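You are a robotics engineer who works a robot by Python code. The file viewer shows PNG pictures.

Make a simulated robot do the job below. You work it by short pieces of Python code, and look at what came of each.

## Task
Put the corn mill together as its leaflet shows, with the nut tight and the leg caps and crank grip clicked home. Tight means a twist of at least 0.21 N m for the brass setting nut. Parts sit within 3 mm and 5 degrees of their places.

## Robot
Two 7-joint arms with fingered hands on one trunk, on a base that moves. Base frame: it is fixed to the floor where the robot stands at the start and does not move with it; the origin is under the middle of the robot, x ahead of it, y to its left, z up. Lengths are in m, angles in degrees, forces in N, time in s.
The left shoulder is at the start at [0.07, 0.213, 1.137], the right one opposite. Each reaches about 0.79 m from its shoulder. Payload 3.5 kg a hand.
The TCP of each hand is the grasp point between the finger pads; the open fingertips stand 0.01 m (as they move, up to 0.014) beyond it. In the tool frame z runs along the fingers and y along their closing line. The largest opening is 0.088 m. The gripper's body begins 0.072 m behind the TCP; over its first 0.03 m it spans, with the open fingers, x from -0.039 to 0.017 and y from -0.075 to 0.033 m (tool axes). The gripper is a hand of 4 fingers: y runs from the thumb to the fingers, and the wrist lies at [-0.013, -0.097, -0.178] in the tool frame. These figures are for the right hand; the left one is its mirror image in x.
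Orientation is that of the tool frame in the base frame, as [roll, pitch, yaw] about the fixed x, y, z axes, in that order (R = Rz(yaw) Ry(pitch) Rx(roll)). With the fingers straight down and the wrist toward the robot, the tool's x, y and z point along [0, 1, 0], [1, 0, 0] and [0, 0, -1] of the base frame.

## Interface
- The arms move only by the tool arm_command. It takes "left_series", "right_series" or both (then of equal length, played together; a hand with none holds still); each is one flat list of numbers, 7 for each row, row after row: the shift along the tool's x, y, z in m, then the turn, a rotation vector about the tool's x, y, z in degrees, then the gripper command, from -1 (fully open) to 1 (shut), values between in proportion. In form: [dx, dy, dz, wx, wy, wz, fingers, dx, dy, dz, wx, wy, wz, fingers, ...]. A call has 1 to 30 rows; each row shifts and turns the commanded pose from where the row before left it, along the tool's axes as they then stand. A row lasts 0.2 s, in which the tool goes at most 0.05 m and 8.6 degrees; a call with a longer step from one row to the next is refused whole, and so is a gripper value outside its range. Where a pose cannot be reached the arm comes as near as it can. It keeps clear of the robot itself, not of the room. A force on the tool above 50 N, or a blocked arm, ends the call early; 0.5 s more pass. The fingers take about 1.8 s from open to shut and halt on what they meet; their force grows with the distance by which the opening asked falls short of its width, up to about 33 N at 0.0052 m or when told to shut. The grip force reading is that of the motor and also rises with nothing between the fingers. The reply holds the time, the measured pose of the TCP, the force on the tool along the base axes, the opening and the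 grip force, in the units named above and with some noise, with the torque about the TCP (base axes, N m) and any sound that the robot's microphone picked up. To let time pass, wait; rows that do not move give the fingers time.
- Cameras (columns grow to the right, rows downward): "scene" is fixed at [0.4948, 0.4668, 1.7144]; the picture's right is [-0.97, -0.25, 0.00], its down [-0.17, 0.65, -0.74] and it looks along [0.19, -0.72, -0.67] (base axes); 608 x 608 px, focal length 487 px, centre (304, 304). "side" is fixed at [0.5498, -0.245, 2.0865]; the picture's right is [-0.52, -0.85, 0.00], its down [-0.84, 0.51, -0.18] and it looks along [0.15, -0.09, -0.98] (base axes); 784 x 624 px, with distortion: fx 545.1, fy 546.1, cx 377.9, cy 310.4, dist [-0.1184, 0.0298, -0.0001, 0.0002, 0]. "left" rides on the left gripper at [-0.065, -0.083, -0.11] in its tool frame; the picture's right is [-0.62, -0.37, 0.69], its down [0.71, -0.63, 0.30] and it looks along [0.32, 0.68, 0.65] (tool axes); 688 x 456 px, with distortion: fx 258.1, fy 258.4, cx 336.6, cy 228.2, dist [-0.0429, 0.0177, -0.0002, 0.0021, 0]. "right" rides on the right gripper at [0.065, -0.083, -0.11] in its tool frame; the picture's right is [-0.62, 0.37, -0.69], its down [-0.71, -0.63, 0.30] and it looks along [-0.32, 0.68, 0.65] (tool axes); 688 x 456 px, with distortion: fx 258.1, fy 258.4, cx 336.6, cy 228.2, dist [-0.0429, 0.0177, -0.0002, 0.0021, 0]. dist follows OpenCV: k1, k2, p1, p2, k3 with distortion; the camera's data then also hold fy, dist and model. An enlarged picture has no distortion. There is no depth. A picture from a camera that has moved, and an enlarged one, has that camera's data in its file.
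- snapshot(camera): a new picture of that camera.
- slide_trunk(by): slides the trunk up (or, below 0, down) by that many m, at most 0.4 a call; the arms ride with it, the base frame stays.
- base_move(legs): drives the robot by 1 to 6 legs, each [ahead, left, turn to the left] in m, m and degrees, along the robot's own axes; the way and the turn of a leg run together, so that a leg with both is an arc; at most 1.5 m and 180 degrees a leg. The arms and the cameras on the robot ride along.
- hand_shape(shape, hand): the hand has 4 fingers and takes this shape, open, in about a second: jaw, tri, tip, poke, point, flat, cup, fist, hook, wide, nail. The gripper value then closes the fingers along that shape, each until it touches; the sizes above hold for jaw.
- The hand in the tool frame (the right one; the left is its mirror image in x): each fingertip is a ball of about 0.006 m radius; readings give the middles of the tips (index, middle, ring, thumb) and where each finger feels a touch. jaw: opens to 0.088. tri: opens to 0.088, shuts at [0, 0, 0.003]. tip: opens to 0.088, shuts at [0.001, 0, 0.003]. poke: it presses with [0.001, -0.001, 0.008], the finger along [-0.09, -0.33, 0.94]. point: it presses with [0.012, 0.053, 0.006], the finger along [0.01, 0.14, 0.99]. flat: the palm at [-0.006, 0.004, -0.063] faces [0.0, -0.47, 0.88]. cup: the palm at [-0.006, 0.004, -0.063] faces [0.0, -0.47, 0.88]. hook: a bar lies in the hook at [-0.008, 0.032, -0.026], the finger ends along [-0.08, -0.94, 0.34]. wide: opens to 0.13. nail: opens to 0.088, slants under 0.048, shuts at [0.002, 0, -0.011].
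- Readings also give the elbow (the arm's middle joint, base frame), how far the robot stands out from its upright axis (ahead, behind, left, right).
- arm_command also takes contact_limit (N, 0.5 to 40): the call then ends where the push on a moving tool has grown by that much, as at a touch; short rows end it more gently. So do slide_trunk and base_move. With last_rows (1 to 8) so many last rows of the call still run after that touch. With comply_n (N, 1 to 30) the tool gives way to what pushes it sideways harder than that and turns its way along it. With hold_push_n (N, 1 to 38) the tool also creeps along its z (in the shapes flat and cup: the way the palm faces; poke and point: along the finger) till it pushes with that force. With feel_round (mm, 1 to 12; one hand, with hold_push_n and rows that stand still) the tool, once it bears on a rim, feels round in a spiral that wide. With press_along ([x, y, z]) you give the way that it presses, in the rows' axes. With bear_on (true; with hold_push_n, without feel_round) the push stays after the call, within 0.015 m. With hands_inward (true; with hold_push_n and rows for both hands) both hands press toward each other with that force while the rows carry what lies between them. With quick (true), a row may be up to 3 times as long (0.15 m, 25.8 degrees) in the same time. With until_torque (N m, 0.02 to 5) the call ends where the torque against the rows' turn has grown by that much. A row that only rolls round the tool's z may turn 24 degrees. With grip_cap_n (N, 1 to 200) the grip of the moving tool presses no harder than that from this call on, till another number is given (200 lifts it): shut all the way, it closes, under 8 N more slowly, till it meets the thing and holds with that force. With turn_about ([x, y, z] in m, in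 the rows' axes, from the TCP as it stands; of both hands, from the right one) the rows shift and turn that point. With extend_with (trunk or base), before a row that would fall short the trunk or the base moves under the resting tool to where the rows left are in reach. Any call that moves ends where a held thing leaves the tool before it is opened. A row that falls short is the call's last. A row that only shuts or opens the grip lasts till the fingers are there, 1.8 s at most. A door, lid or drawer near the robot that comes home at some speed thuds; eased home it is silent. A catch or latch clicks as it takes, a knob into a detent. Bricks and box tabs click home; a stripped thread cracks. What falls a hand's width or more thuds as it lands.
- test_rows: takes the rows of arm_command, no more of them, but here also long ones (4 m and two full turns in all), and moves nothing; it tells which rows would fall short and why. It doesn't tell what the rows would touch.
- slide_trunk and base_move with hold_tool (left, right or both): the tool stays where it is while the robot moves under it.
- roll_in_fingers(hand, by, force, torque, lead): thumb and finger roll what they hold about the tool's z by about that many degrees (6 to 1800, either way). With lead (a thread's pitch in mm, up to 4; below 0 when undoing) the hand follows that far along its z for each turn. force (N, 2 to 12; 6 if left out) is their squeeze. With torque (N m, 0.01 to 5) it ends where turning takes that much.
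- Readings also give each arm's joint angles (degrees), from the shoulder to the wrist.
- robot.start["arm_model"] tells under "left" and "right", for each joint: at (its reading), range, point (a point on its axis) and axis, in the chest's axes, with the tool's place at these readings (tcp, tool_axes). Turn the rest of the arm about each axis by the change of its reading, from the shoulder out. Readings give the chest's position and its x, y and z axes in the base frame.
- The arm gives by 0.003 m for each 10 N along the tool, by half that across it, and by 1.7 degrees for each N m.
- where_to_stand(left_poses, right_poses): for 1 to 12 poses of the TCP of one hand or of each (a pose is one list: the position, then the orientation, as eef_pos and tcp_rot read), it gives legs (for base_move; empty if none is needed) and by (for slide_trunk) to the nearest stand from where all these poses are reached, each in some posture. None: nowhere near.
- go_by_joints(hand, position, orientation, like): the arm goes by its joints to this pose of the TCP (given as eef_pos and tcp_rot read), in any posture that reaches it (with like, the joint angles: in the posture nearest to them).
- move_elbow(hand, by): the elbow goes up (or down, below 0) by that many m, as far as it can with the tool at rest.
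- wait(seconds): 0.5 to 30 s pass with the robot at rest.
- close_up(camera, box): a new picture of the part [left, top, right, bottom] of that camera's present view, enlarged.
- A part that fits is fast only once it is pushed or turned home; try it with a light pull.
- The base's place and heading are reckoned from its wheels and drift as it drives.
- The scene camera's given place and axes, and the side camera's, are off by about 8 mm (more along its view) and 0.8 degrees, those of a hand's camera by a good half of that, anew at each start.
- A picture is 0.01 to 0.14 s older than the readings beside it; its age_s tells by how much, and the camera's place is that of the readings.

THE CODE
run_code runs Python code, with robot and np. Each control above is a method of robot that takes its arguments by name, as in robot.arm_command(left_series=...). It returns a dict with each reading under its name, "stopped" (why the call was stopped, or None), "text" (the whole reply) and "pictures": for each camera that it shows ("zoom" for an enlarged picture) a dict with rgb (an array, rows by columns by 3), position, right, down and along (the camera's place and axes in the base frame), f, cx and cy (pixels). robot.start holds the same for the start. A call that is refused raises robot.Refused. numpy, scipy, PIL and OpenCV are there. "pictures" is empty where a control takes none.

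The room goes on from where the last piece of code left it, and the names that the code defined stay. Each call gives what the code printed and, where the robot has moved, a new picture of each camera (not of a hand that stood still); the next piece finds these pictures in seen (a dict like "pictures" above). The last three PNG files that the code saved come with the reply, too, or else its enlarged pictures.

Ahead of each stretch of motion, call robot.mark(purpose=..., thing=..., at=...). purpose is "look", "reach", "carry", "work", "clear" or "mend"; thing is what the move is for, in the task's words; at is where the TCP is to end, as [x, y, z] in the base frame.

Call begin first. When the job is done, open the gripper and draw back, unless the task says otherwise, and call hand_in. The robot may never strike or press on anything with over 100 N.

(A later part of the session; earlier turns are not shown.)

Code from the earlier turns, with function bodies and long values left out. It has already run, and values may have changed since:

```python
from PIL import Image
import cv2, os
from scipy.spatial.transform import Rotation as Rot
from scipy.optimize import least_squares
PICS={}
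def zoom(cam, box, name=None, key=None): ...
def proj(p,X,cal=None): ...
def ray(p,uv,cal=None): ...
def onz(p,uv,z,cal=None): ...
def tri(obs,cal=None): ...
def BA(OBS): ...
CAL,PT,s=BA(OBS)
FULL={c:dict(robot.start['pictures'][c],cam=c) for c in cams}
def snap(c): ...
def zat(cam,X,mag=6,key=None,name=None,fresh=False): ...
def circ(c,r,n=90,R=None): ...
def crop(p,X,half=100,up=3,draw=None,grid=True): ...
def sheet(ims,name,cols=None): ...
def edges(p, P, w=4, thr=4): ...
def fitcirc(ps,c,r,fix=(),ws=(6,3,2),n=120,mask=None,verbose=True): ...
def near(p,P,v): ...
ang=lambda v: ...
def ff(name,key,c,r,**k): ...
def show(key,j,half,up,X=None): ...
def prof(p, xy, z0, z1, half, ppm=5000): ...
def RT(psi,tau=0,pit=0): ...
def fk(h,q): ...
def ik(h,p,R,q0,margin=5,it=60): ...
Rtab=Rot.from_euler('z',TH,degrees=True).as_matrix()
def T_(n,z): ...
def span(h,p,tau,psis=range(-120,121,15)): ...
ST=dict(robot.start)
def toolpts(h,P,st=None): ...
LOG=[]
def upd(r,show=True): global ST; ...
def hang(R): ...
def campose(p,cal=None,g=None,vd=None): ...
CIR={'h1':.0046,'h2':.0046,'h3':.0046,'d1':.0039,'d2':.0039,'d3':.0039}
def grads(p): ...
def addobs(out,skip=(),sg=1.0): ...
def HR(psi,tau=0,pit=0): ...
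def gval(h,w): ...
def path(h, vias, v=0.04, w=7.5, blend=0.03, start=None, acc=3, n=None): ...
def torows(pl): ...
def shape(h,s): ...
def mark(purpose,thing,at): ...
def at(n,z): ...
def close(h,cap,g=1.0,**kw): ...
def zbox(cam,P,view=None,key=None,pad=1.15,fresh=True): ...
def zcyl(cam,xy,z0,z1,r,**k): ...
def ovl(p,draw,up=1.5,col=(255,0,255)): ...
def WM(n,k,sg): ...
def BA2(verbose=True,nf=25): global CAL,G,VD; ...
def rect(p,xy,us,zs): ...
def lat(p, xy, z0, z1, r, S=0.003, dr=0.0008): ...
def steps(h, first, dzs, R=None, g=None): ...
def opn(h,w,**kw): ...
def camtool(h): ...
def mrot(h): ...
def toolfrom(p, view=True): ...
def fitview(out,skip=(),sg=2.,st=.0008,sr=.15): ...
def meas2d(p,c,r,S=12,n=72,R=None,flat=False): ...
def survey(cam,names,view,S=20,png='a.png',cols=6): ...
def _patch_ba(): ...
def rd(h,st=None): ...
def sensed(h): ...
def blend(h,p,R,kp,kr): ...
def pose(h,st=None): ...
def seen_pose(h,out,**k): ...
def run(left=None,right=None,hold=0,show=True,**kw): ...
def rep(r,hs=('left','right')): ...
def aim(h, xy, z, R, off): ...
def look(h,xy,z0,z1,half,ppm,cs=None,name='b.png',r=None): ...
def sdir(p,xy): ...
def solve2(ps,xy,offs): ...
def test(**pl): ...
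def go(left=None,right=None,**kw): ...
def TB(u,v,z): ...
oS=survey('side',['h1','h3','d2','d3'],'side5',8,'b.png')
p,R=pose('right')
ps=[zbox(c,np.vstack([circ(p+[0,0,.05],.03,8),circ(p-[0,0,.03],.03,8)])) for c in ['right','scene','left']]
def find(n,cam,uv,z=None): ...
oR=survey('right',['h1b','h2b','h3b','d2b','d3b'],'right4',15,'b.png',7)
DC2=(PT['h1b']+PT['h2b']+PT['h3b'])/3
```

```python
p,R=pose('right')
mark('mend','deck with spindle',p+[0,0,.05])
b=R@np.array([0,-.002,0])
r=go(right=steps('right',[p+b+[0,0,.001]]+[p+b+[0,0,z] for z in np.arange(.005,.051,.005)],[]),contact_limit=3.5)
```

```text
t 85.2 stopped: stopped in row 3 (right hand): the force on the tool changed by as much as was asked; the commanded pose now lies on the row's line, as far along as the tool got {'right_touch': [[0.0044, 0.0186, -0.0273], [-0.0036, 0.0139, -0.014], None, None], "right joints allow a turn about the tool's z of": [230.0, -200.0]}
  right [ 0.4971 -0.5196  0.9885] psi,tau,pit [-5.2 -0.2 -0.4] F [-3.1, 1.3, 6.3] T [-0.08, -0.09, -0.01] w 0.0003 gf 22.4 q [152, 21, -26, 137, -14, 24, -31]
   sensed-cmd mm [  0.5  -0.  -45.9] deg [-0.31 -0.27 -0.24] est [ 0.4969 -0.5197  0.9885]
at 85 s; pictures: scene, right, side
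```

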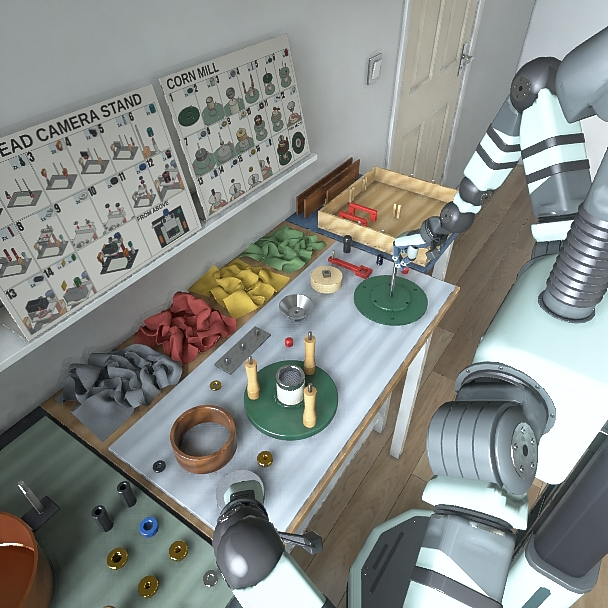

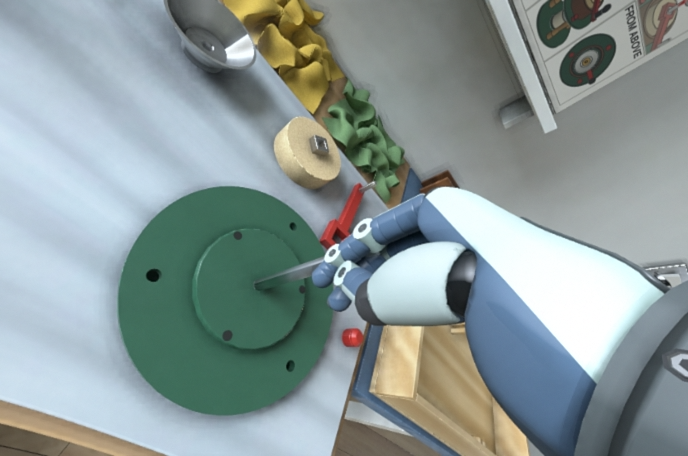

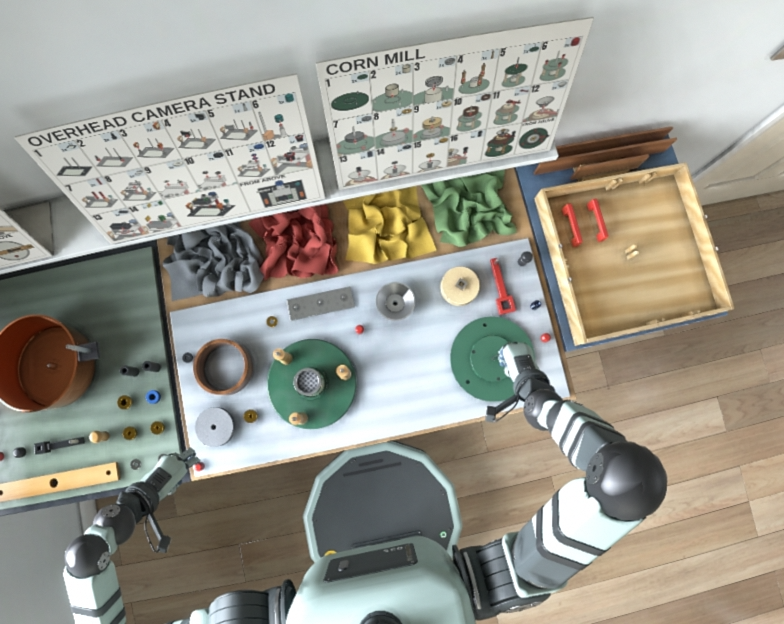

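```python
print(ST['right_fingertips'])
p,R=pose('right')
r=go(right=steps('right',[p+R@np.array([0,-.002,0]),p+R@np.array([0,-.004,0])],[],g=gval('right',.006)),hold=3); print(r['right_fingertips'])
```

```text
[[0.0051, -0.0011, -0.0003], [-0.0082, -0.0062, -0.0046], [-0.0211, -0.0029, -0.0557], [-0.0006, 0.0096, -0.0051]]
t 86.7 stopped: None {'right_mean force': [-3.64, -1.2, 3.42], 'right_touch': [[0.0058, 0.031, -0.0284], [-0.0015, 0.0319, -0.0042], None, None], "right joints allow a turn about the tool's z of": [230.0, -200.0]}
  right [ 0.4889 -0.5161  0.9867] psi,tau,pit [-5.4 -0.2 -0.3] F [-5.2, 0.5, 0.8] T [-0.1, -0.08, -0.06] w 0.0061 gf 0.1 q [153, 21, -27, 138, -14, 25, -32]
   sensed-cmd mm [-3.6  1.9 -3.1] deg [-0.14 -0.05 -0.21] est [ 0.4897 -0.516   0.9854]
[[0.0086, 0.0178, 0.0052], [-0.0073, 0.0187, 0.0073], [-0.0215, -0.006, -0.0469], [-0.0001, -0.008, 0.0014]]
at 87 s; pictures: scene, right, side
```

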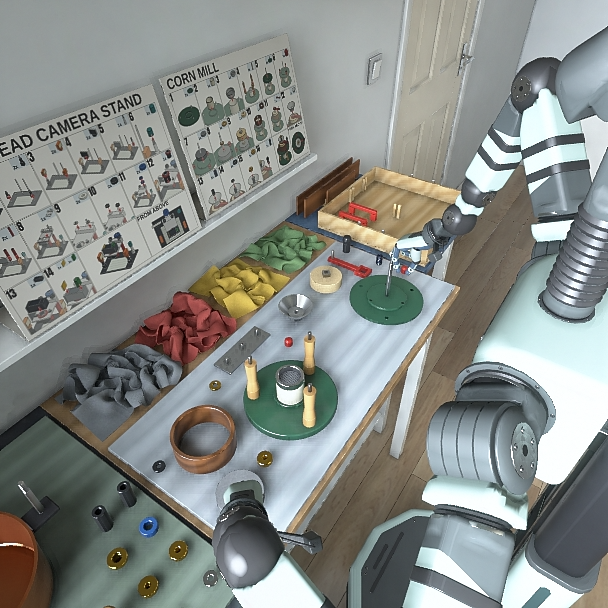

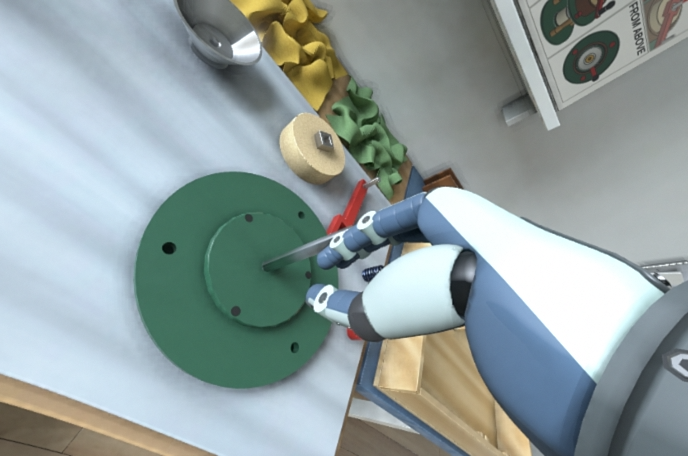

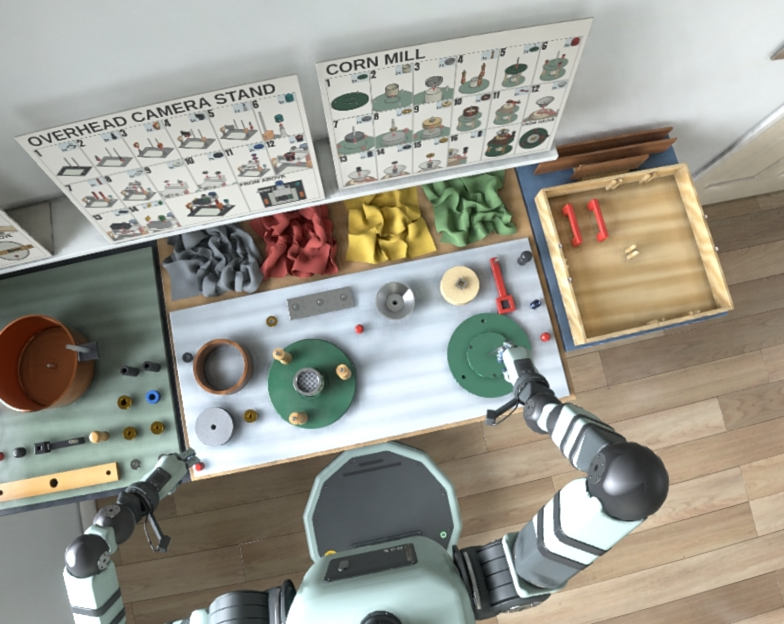

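```python
print(LOG[-1][-600:])
p,R=pose('right')
mark('mend','deck with spindle',p+[0,0,.055])
b=R@np.array([0,-.008,0])
r=go(right=path('right',[(p+b,None),(p+b*1.3+[0,0,.055],None)],v=.012,blend=.002,acc=2),hold=2); print(r['right_fingertips'])
oS=survey('side',['topA','topB','topC','cap2','cap1','bwashO','stoneT','runnerT','hopperI','cap3'],'side6',14,'b.png',10)
for n,(k,uv) in oS.items(): print(n,((onz(PICS[k],uv,PT[n][2])-PT[n])*1000).round(2))
```

```text
, 0.0052], [-0.0073, 0.0187, 0.0073], [-0.0215, -0.006, -0.0469], [-0.0001, -0.008, 0.0014]]
right_touch: [[0.0058, 0.031, -0.0284], [-0.0015, 0.0319, -0.0042], -, -]
right_joint angles: [152.6, 21.3, -26.6, 138.3, -13.8, 24.7, -32.0]
right_elbow: [0.3215, -0.4558, 1.4479]
right joints allow a turn about the tool's z of: [230.0, -200.0]
trunk travel left (down, up): [-0.782, 0.058]
robot x, y, heading: [0.2341, -0.0722, -20.2]
stands out: [0.44, 0.265, 0.555, 0.405]
chest position: [0.2316, -0.068, 1.2185]
chest axes: [[0.939, -0.3438, 0.0013], [0.3438, 0.939, -0.0009], [-0.0009, 0.0013, 1.0]]
t 89.7 stopped: None {'right_mean force': [0.15, 0.12, -0.09], "right joints allow a turn about the tool's z of": [40.0, -200.0]}
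  right [ 0.4844 -0.5109  1.0426] psi,tau,pit [-5.2 -0.2 -0.1] F [0.0, 0.2, 0.5] T [0.01, -0.01, 0.03] w 0.0071 gf 0.1 q [163, 11, -33, 141, -19, 14, -29]
   sensed-cmd mm [ 3.7 -0.4  1.7] deg [0.08 0.15 0.11] est [ 0.484 -0.512  1.042]
[[0.0063, 0.009, 0.0029], [-0.0068, 0.0094, 0.0031], [-0.0215, -0.006, -0.0469], [0.0001, -0.01, 0.0026]]
topA [ 1.54 -0.1   0.  ]
topB [-1.17  6.46  0.  ]
topC [ 1.97 -0.55  0.  ]
cap2 [ 2.39 -0.36  0.  ]
cap1 [ 0.53 -0.55 -0.  ]
bwashO [1.62 0.13 0.  ]
stoneT [ 0.65 -0.35  0.  ]
runnerT [ 3.   -0.43  0.  ]
hopperI [ 2.64 -0.06  0.  ]
cap3 [ 3.41 -1.61 -0.  ]
at 90 s; pictures: scene, right, side, b.png
```

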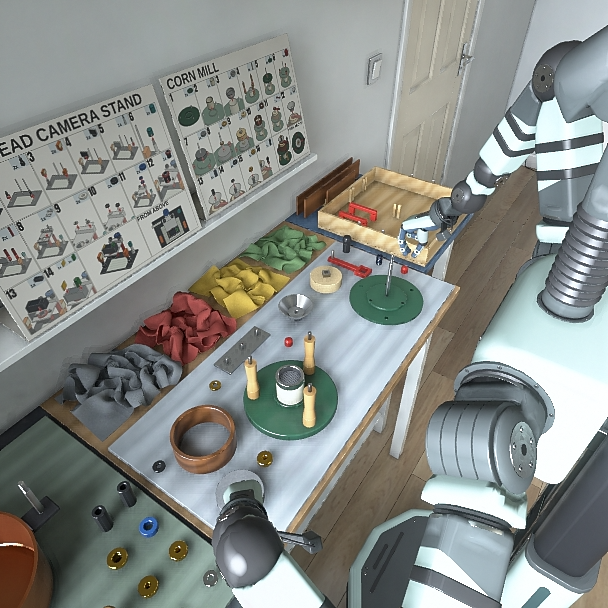

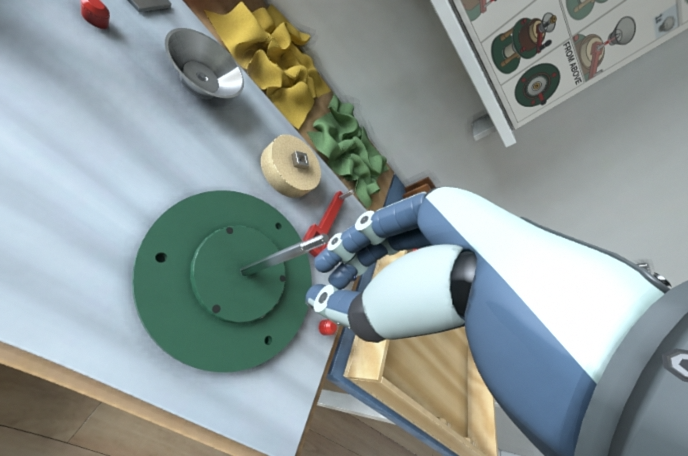

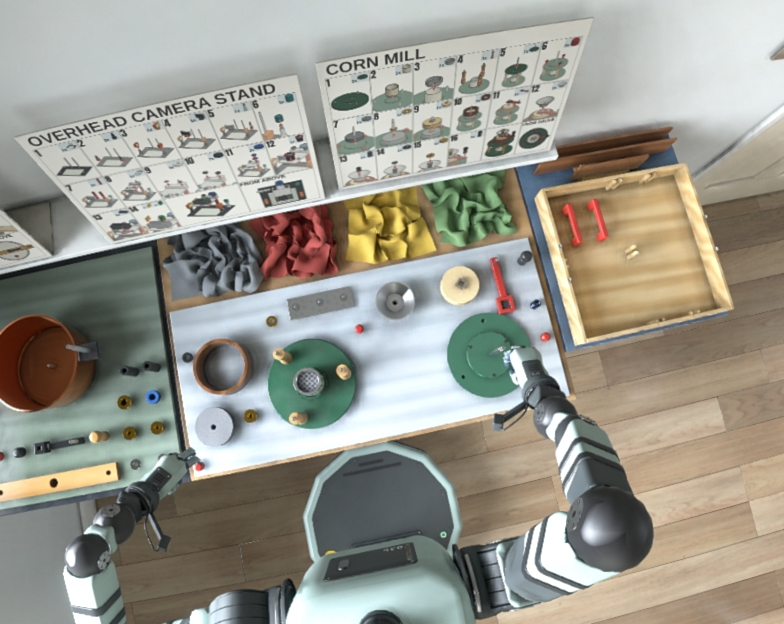

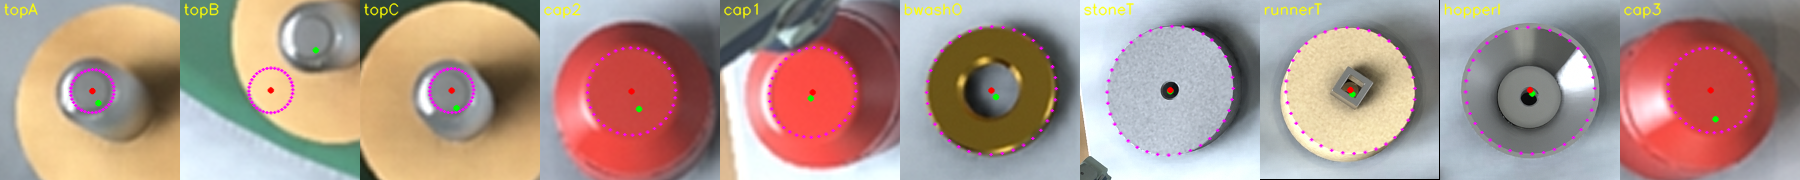

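```python
def rigid(A,B):
    A=np.array(A)[:,:2];B=np.array(B)[:,:2]; a,b=A.mean(0),B.mean(0); A0,B0=A-a,B-b
    t=np.arctan2((A0[:,0]*B0[:,1]-A0[:,1]*B0[:,0]).sum(),(A0*B0).sum()); Rz=np.array([[np.cos(t),-np.sin(t)],[np.sin(t),np.cos(t)]])
    return Rz,b-Rz@a,np.degrees(t),(A0@Rz.T-B0)
PT_OLD={k:v.copy() for k,v in PT.items()}
nm=['topA','topC','cap2','bwashO','stoneT','runnerT','hopperI','cap3','cap1']
Rz,tz,dth,rs=rigid([PT[n] for n in nm],[onz(PICS[oS[n][0]],oS[n][1],PT[n][2]) for n in nm]); print(dth,(rs*1000).round(1).tolist())
for n in PT: PT[n]=np.r_[Rz@PT[n][:2]+tz,PT[n][2]]
del BA2
mark('mend','deck with spindle',[.525,-.528,1.003])
shape('right','tip')
snap('right')
for n,uv in dict(h3=(161,257),h1=(278,226),h2=(268,341),d2=(230,230),d3=(216,309)).items(): PT[n]=find(n,'right',uv)
PT['spin']=at((PT['h1']+PT['h2']+PT['h3'])/3,PT['spin'][2])
oR=survey('right',['h1','h2','h3','d2','d3','spin','runnerT','hopperI','cap2','cap3','crankpin'],'right5',25,'a.png',11)
fitview({k:v for k,v in oR.items() if k in('runnerT','hopperI','cap2','cap3')})
oS=survey('side',['h1','h3','d2','d3','spin','crankpin','topA','topB','topC'],'side7',8,'b.png',10)
for n,(k,uv) in oR.items(): print(n,onz(PICS[k],uv,PT[n][2]),onz(PICS[oS[n][0]],oS[n][1],PT[n][2]) if n in oS else '',PT[n])
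p,R=pose('right')
q=zbox('scene',np.vstack([circ(p+[0,0,.09],.06,8),circ(p-[0,0,.03],.06,8)])); sheet([ovl(q,[toolpts('right',ST['right_fingertips'],ST)],1.2)],'c.png')
```

```text
0.21877772884185603 [[0.0, -0.1], [-0.1, -0.0], [-0.2, 0.0], [-0.0, 0.0], [0.1, -0.0], [0.2, -0.0], [-0.0, -0.2], [0.1, 0.4], [-0.1, -0.0]]
right tip 0.0757 [[0.0007, 0.0475, 0.0018], [-0.0069, -0.0036, -0.0363], [-0.0215, -0.006, -0.0469], [-0.0004, -0.0489, 0.0025]] None
right5 [ 0.2  0.6 -2.1] [-0.15 -0.01  0.07] res [-0.5 -1.7 -0.2 -1.8 -0.2 -0.3  0.1  3.2]
  tool seen [ 0.4822 -0.5121  1.0424] cam [ 0.484  -0.5129  1.0412] read [ 0.484 -0.512  1.042]
h1 [ 0.5958 -0.5569  0.8808] [ 0.597  -0.5565  0.8808] [ 0.5971 -0.556   0.8808]
h2 [ 0.4605 -0.5742  0.8808]  [ 0.4619 -0.5741  0.8808]
h3 [ 0.5131 -0.4484  0.8808] [ 0.5148 -0.449   0.8808] [ 0.515  -0.4486  0.8808]
d2 [ 0.5609 -0.4976  0.8872] [ 0.5623 -0.4979  0.8872] [ 0.563  -0.4979  0.8872]
d3 [ 0.4794 -0.5081  0.8872] [ 0.4814 -0.5085  0.8872] [ 0.4812 -0.5081  0.8872]
spin [ 0.5242 -0.5272  1.0175] [ 0.5255 -0.5271  1.0175] [ 0.5247 -0.5262  1.0175]
runnerT [ 0.692  -0.5538  0.9014]  [ 0.6928 -0.5533  0.9014]
hopperI [ 0.7372 -0.4066  0.9088]  [ 0.7371 -0.4072  0.9088]
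cap2 [ 0.7283 -0.3074  0.8918]  [ 0.7283 -0.3074  0.8918]
cap3 [ 0.4918 -0.6569  0.8918]  [ 0.4905 -0.6571  0.8918]
crankpin [ 0.6962 -0.6579  0.9121] [ 0.6958 -0.6552  0.9121] [ 0.6963 -0.6554  0.9121]
at 91 s; pictures: scene, right, side, a.png, b.png, c.png
```

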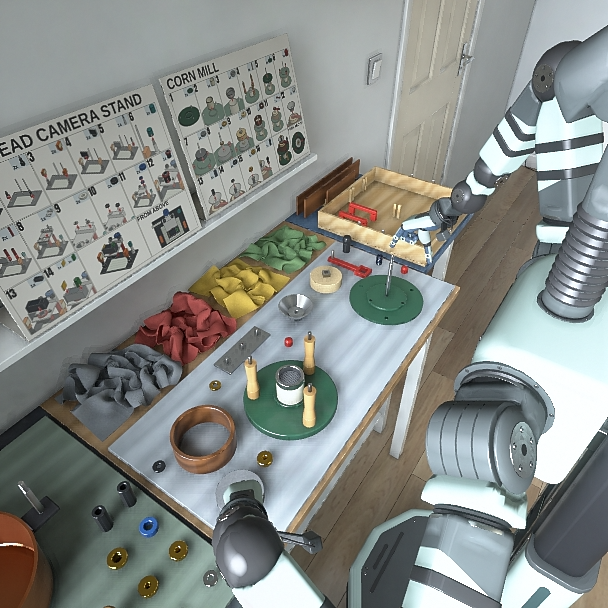

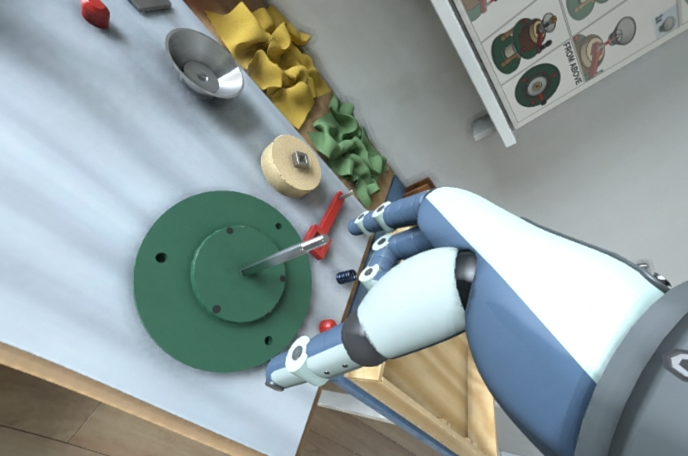

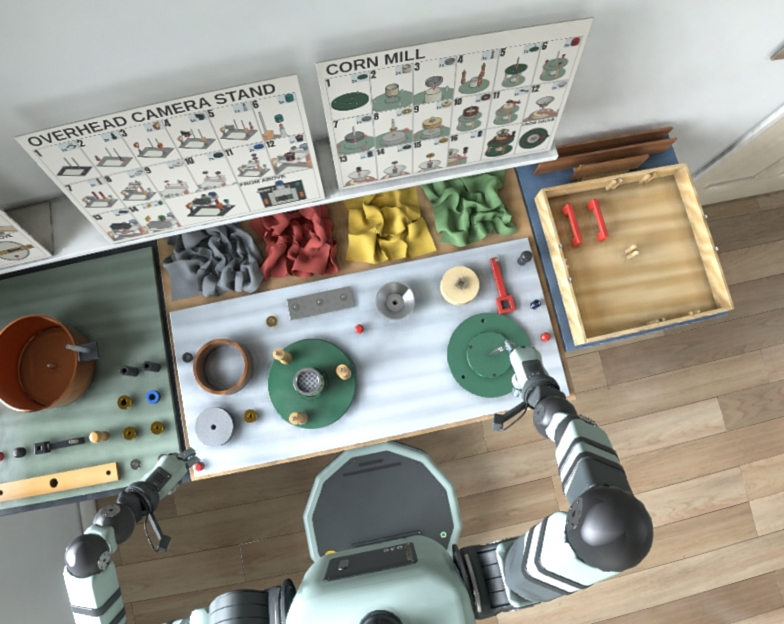

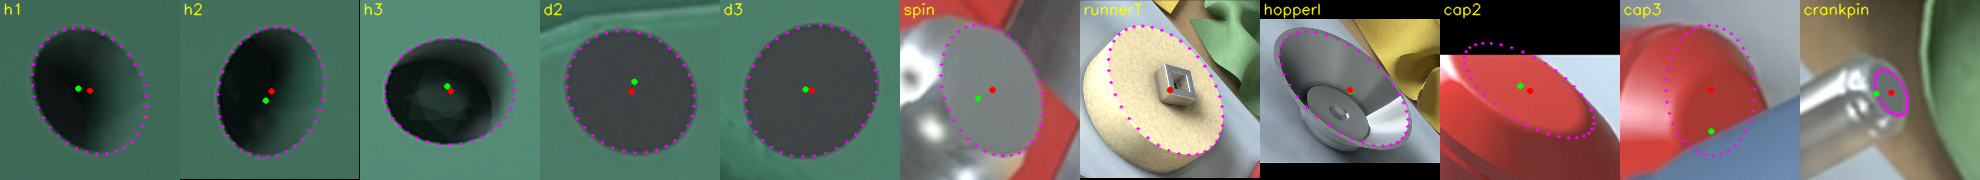

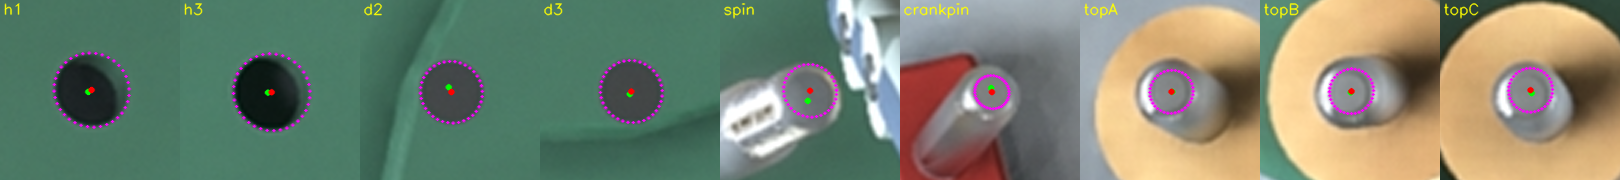

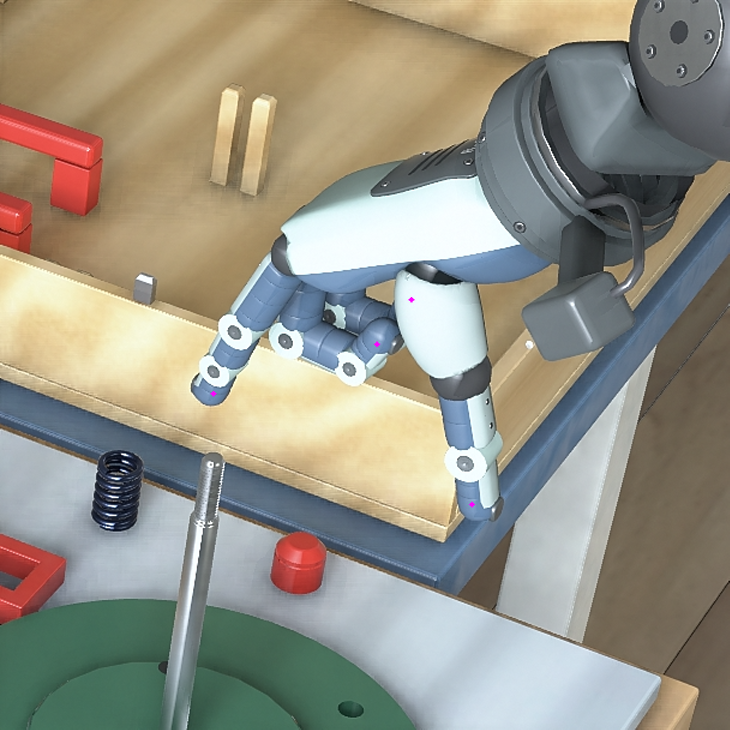

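```python
DECKN=['h1','h2','h3','d1','d2','d3','spin']
def setdeck(obs):
    nm=list(obs); Rz,tz,dth,rs=rigid([PT_OLD[n] for n in nm],[obs[n] for n in nm])
    for n in DECKN: PT[n]=np.r_[Rz@PT_OLD[n][:2]+tz,PT[n][2]]
    print('deck',PT['spin'],'h1 at',ang(PT['h1']-PT['spin']).round(2),(rs*1000).round(1).tolist())
setdeck({n:onz(PICS[oS[n][0]],oS[n][1],PT[n][2]) for n in('h1','h3','d2','d3')})
for n in('topA','topB','topC'): PT[n]=onz(PICS[oS[n][0]],oS[n][1],PT[n][2])
MC=(PT['topA']+PT['topB']+PT['topC'])/3; LA=np.mean([ang(PT['topA']-MC),ang(PT['topB']-MC)-120,ang(PT['topC']-MC)+120]); print('mill',MC,LA)
seen_pose('right',{k:v for k,v in oR.items() if k in('h1','h2','h3','d2','d3','spin','hopperI','runnerT')})
R5=HR(-5); OFFT=[.0005,-.0003,0]
gp=aim('right','spin',1.003,R5,OFFT)
mark('reach','deck with spindle',gp)
r=go(right=path('right',[(at(gp,1.04),R5,gval('right',.05)),(gp,None,gval('right',.03))],v=.014,blend=.012),hold=1); print(r['right_fingertips'])
oR=survey('right',['h1','h2','h3','d2','d3'],'right6',25,'a.png',11); seen_pose('right',oR)
ps=look('right','spin',.96,1.04,.025,8000)
p,R=pose('right'); print('spindle in tool',R.T@(at('spin',p[2])-p))
```

```text
deck [ 0.5249 -0.5265  1.0175] h1 at -22.57 [[0.0, -0.0], [-0.0, 0.0], [-0.0, -0.0], [0.1, 0.0]]
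mill [ 0.6801 -0.1534  1.0077] 14.25667867556597
right5 [-0.4  0.2  0.7] [ 0.01 -0.01  0.05] res [-0.4 -0.  -0.1 -0.2 -0.2 -0.   0.1 -0.   0.4 -0.2 -0.2  0.5 -0.1 -0.3 -0.2 -0.3]
  tool seen [ 0.4842 -0.5131  1.0404] cam [ 0.484  -0.5129  1.0412] read [ 0.484 -0.512  1.042]
t 93.0 stopped: None {"right joints allow a turn about the tool's z of": [60.0, -210.0]}
  right [ 0.5257 -0.527   1.0023] psi,tau,pit [-4.7  0.2  0.2] F [-0.7, -1.6, -0.2] T [0.02, 0.01, 0.02] w 0.0277 gf 0.0 q [150, 11, -28, 132, -20, 18, -24]
   sensed-cmd mm [ 0.5 -0.  -0.5] deg [0.26 0.14 0.24] est [ 0.5251 -0.5271  1.0028]
[[-0.0001, 0.02, 0.0041], [-0.0077, -0.0036, -0.0401], [-0.021, -0.0061, -0.0463], [-0.0005, -0.0206, 0.0033]]
right6 [0.2 0.3 0.3] [-0.    0.   -0.05] res [-0.4  0.1 -0.3 -0.2 -0.2  0.2  0.4 -0.   0.6  0.1]
  tool seen [ 0.5251 -0.5277  1.0025] cam [ 0.5252 -0.5272  1.0026] read [ 0.5251 -0.5271  1.0028]
spindle in tool [ 0.0009 -0.0006  0.    ]
at 93 s; pictures: scene, right, side, a.png, b.png
```

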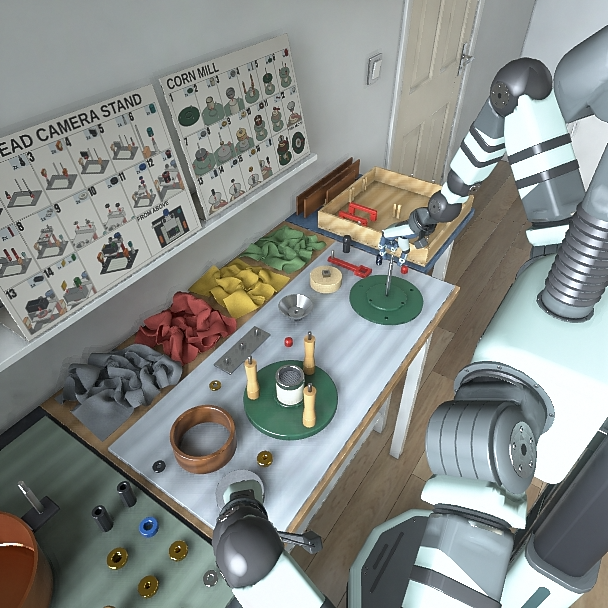

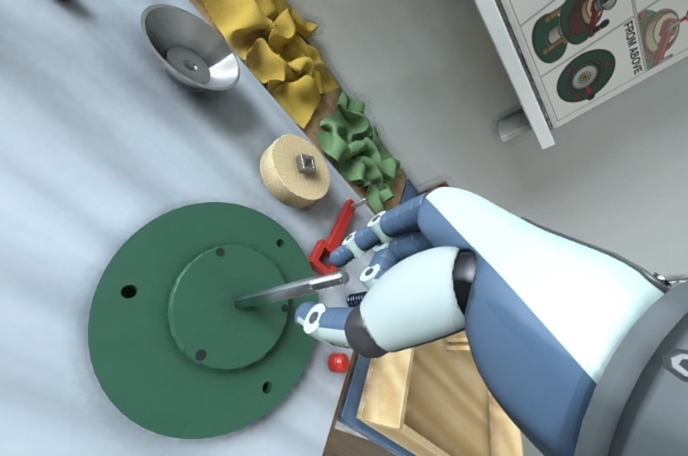

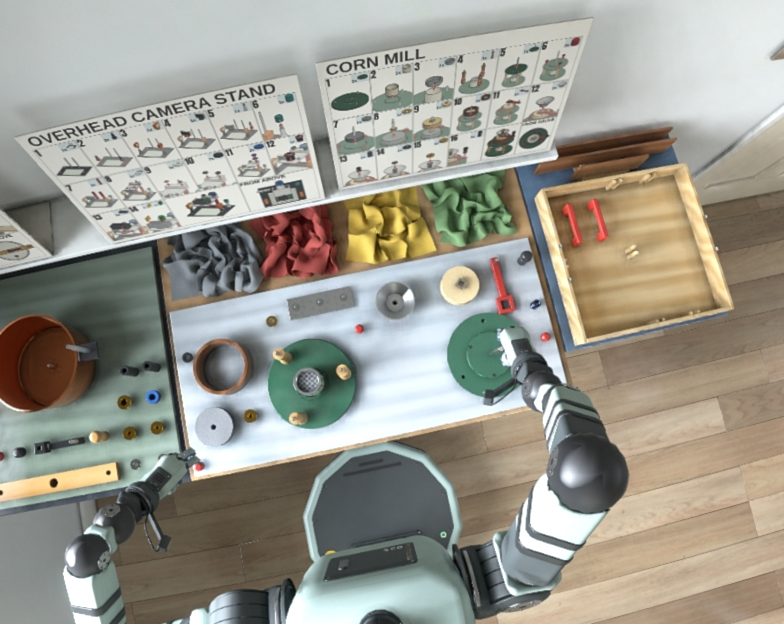

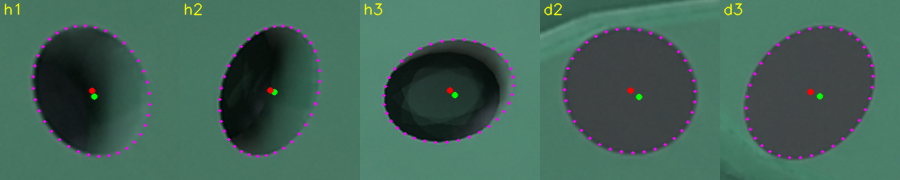

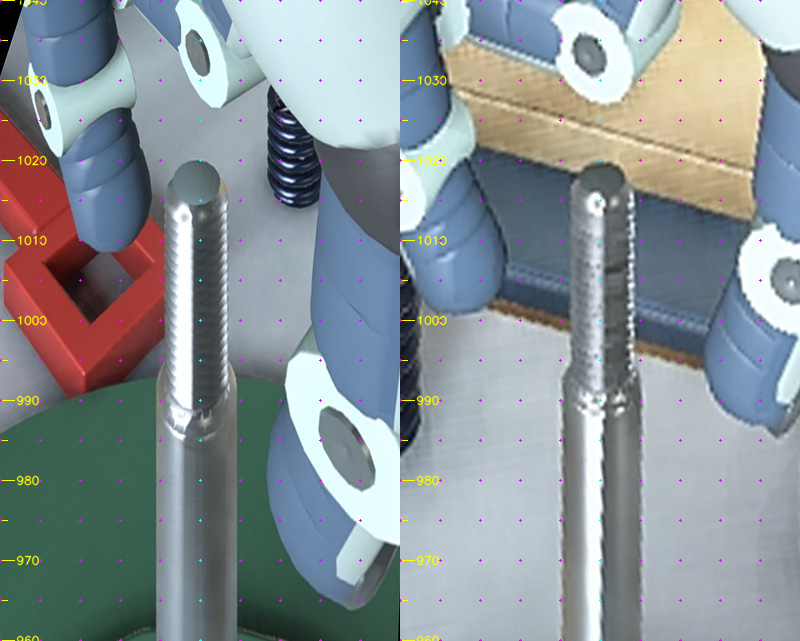

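```python
r=close('right',10)
ps=look('right','spin',.96,1.04,.025,8000)
```

```text
t 94.7 stopped: None {'right_mean force': [-0.15, -0.1, 0.26], 'right_touch': [[0.0021, 0.0037, 0.0047], None, None, [0.0016, -0.0036, 0.0024]], "right joints allow a turn about the tool's z of": [60.0, -210.0]}
  right [ 0.5254 -0.5274  1.0019] psi,tau,pit [-4.7  0.2  0.2] F [-1.8, -0.2, 0.1] T [0.02, -0.04, -0.01] w 0.0018 gf 6.2 q [150, 11, -28, 132, -20, 18, -24]
   tips [[0.0038, 0.0073, 0.0041], [-0.0073, -0.0032, -0.0442], [-0.0211, -0.0062, -0.0501], [0.0, -0.0077, 0.0034]]
at 95 s; pictures: scene, right, side, b.png
```

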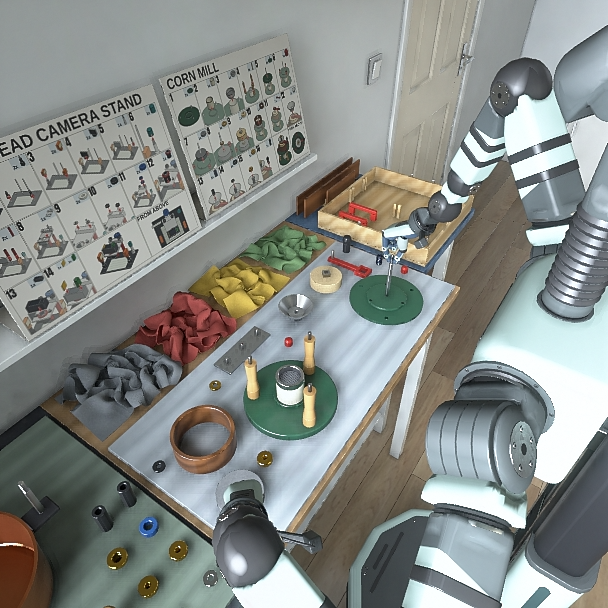

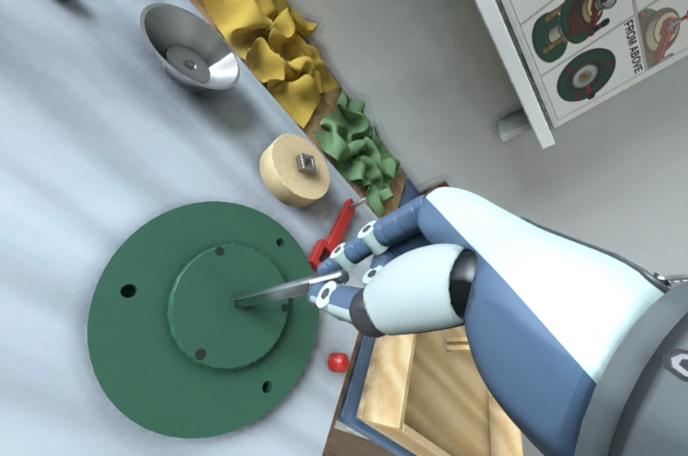

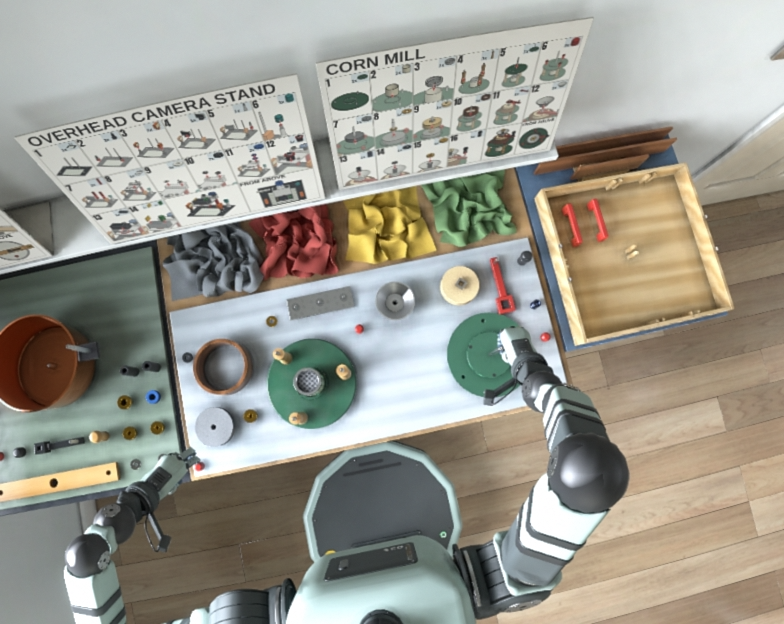

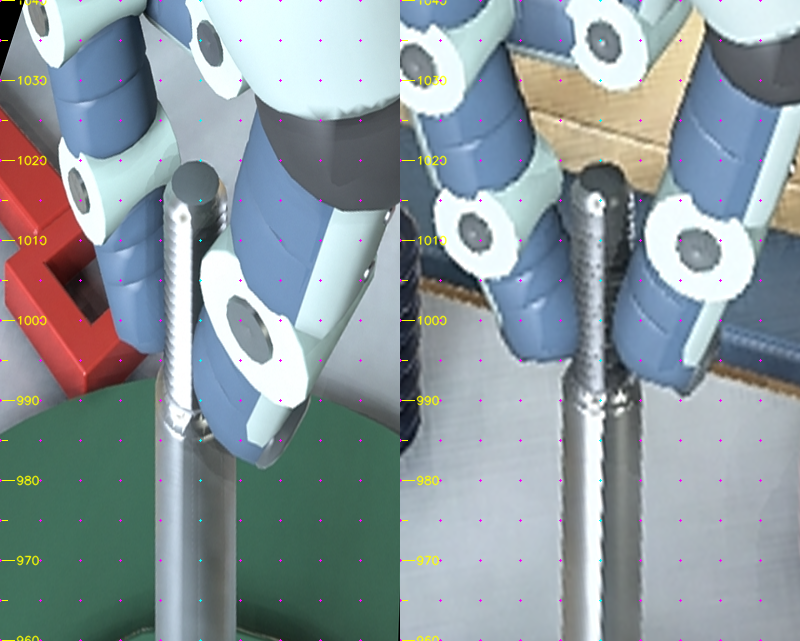

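```python
p,R=pose('right'); DECKZ=p[2]
mark('carry','deck with spindle',at(MC,p[2]+.116))
r=go(right=path('right',[(p+[0,0,.012],None)],v=.006,acc=2),hold=3,grip_cap_n=13); print(r['right_fingertips'])
def deckpose(cams_,view,S=12,png='a.png',names=('h1','h2','h3','d1','d2','d3'),skip=(),X0=None):
    # 6-dof pose of the deck from its holes and spots
    out={}; ims=[]
    for c in cams_:
        o=survey(c,[n for n in names if (c,n) not in skip],view+c,S,'tmp.png',7); ims.append(np.array(Image.open('tmp.png'))); out[c]=o
    os.remove('tmp.png'); sheet(ims,png,1); return out
def fitdeck(out,skip=()):
    c0=(PT['h1']+PT['h2']+PT['h3'])/3
    it=[(n,PICS[k],uv) for c,o in out.items() for n,(k,uv) in o.items() if (c,n) not in skip]
    T=lambda v,X:Rot.from_rotvec(v[3:]).apply(X-c0)+c0+v[:3]
    s=least_squares(lambda v:np.concatenate([proj(q,T(v,PT[n]))-uv for n,q,uv in it]+[v/np.r_[[.02]*3,[.05]*3]]),np.zeros(6),loss='soft_l1',x_scale=1e-3)
    for n in DECKN: PT[n]=T(s.x,PT[n])
    c=(PT['h1']+PT['h2']+PT['h3'])/3; ax=PT['spin']-c; ax/=np.linalg.norm(ax)
    print('deck centre',c,'h1 at',ang(PT['h1']-c).round(2),'lean deg',np.degrees(ax[:2]).round(2),'res',np.abs(s.fun[:-6]).max().round(1)); return c,ax
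for n in DECKN: PT[n]=PT[n]+[0,0,.012]
o=deckpose(['right'],'r7',25,names=('h1','h2','h3','d2','d3')); fitdeck(o)
```

```text
t 96.4 stopped: stopped in row 6 (right hand): the held thing left the tool; the commanded pose is now the measured one {'right_mean force': [0.26, -2.28, -1.33], "right joints allow a turn about the tool's z of": [50.0, -210.0]}
  right [ 0.5274 -0.5292  1.0169] psi,tau,pit [-4.9  0.2  0.1] F [0.9, -1.8, -0.9] T [0.0, 0.01, 0.0] w 0.0 gf 12.9 q [152, 10, -28, 132, -20, 15, -23]
   sensed-cmd mm [ 1.9 -2.   2.2] deg [ 0.08 -0.06 -0.04] est [ 0.526  -0.5286  1.0168]
[[0.002, 0.0008, 0.0015], [-0.0075, -0.0016, -0.0492], [-0.021, -0.0033, -0.0548], [-0.0035, 0.0012, -0.0007]]
deck centre [ 0.5251 -0.5237  0.8955] h1 at -22.48 lean deg [-5.55 -0.55] res 25.8
at 96 s; pictures: scene, right, side, a.png
```

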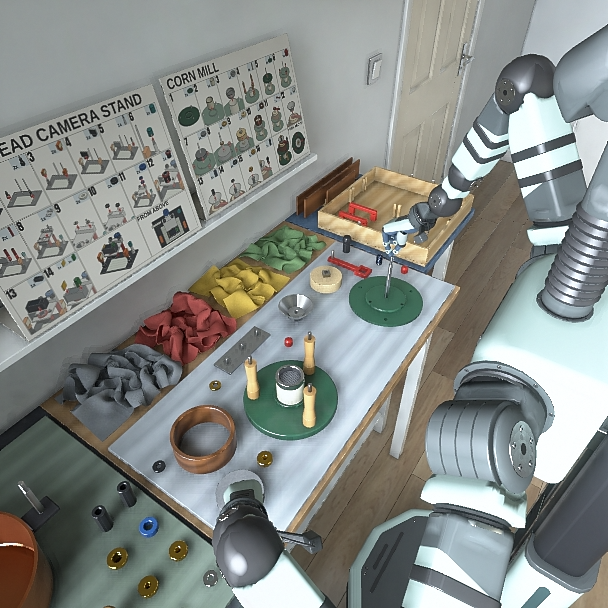

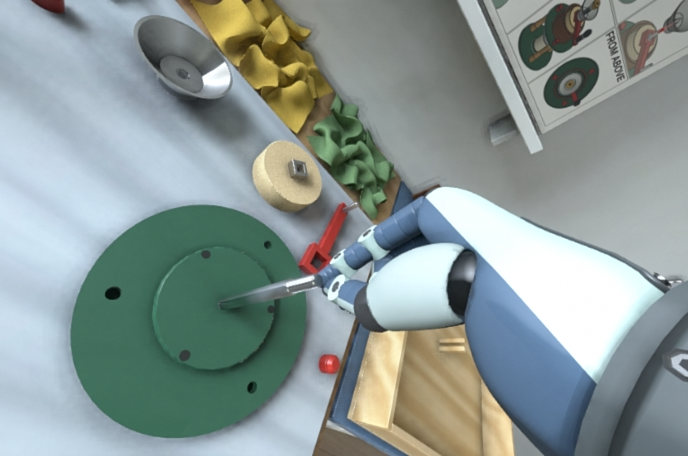

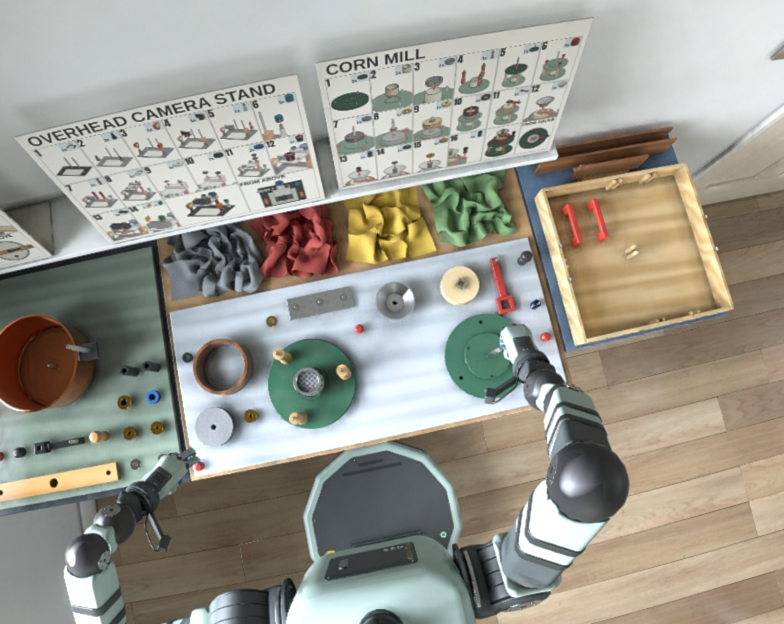

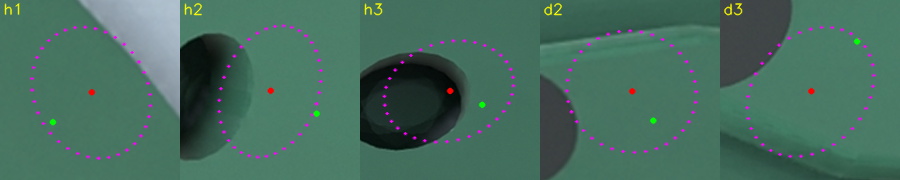

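```python
for n in DECKN: PT[n]=np.r_[PT[n][:2],PT_OLD[n][2]]
snap('right')
for n,uv in dict(h3=(113,293),h1=(268,245),h2=(252,387),d2=(206,254),d3=(184,355)).items(): PT[n]=find(n,'right',uv)
oS=survey('side',['h1','h3','d2','topA','topC','cap2'],'side8',8,'b.png',10)
for n,(k,uv) in oS.items(): print(n,onz(PICS[k],uv,PT[n][2]),PT[n])
setdeck({n:onz(PICS[oS[n][0]],oS[n][1],PT[n][2]) for n in('h1','h3','d2')})
p,R=pose('right'); print('spindle in tool',R.T@(PT['spin']-p))
print('box',[Rtab.T@tri([(FULL['side'],a),(dict(snap('scene')),b)]) for a,b in [((574,343),(428,248)),((536,196),(318,211))]])
def chest(p,R):
    C=np.array(ST['chest axes']); c=np.array(ST['chest position']); 
    if C[0,1]<0: C=C.T
    return C@(p-c),C@R
print(chest(*rd('right'))[0],fk('right',ST['right_joint angles'])[0])
for tau in(70,80,90):
  for ps_ in(-60,-45,-30,-15):
    q=np.array(ST['right_joint angles']); out=[]
    seq=[(at('spin',1.04),HR(-5+(ps_+5)*a,tau*a)) for a in np.linspace(.1,1,10)]+[(at('spin',.965),HR(ps_,tau)),(at('spin',1.11),HR(ps_,tau)),(at(MC,1.11),HR(ps_+37,tau)),(at(MC,1.08),HR(ps_+37,tau))]
    for i,(a,A) in enumerate(seq):
        q,ok=ik('right',*chest(a,A),q)
        if i in(10,12): out.append((ok,q.round().astype(int).tolist()))
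    print(tau,ps_,out)
```

```text
h1 [ 0.5976 -0.5508  0.8808] [ 0.598  -0.5526  0.8808]
h3 [ 0.5155 -0.4432  0.8808] [ 0.5154 -0.4436  0.8808]
d2 [ 0.5629 -0.4922  0.8872] [ 0.5632 -0.4932  0.8872]
topA [ 0.7558 -0.1342  1.0077] [ 0.7558 -0.1342  1.0077]
topC [ 0.6588 -0.2287  1.0077] [ 0.659  -0.2288  1.0077]
cap2 [ 0.7286 -0.3073  0.8918] [ 0.7283 -0.3074  0.8918]
deck [ 0.5255 -0.5207  1.0175] h1 at -22.64 [[-0.0, -0.0], [-0.0, -0.0], [0.1, 0.0]]
spindle in tool [ 0.007  -0.0038 -0.0007]
box [array([ 0.6478, -0.4925,  0.9473]), array([ 0.9985, -0.4977,  0.9412])]
[ 0.1161 -0.5328 -0.2021] [ 0.43   -0.3299 -0.1999]
70 -60 [(False, [165, 61, -109, 135, -79, 34, 1]), (False, [9, 62, 113, 139, -79, 26, -86])]
70 -45 [(False, [165, 62, -111, 127, -79, 20, -2]), (False, [140, 49, -36, 139, -79, 18, -25])]
70 -30 [(False, [165, 63, -110, 119, -79, 7, -6]), (False, [144, 40, -44, 139, -79, 8, -19])]
70 -15 [(False, [165, 65, -109, 111, -79, -5, -9]), (False, [146, 36, -48, 139, -79, -1, -19])]
80 -60 [(False, [165, 63, -106, 133, -79, 36, 7]), (False, [0, 56, 119, 139, -79, 15, -86])]
80 -45 [(False, [165, 63, -108, 125, -79, 21, 4]), (False, [123, 72, -15, 139, -79, 13, -42])]
80 -30 [(False, [165, 64, -108, 117, -79, 8, 0]), (False, [141, 56, -38, 139, -79, 5, -27])]
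80 -15 [(False, [165, 66, -107, 109, -79, -5, -4]), (False, [145, 47, -44, 139, -79, -3, -22])]
90 -60 [(False, [165, 64, -104, 131, -79, 39, 13]), (False, [165, 133, -44, 139, -68, 7, -84])]
90 -45 [(False, [165, 65, -106, 123, -79, 23, 10]), (False, [65, 80, 45, 139, -79, 8, -51])]
90 -30 [(False, [165, 65, -107, 123, -79, 14, -2]), (False, [133, 68, -27, 139, -79, 2, -33])]
90 -15 [(False, [165, 67, -106, 116, -79, 1, -6]), (True, [151, 65, -40, 137, -68, -7, -22])]
at 96 s; pictures: b.png
```

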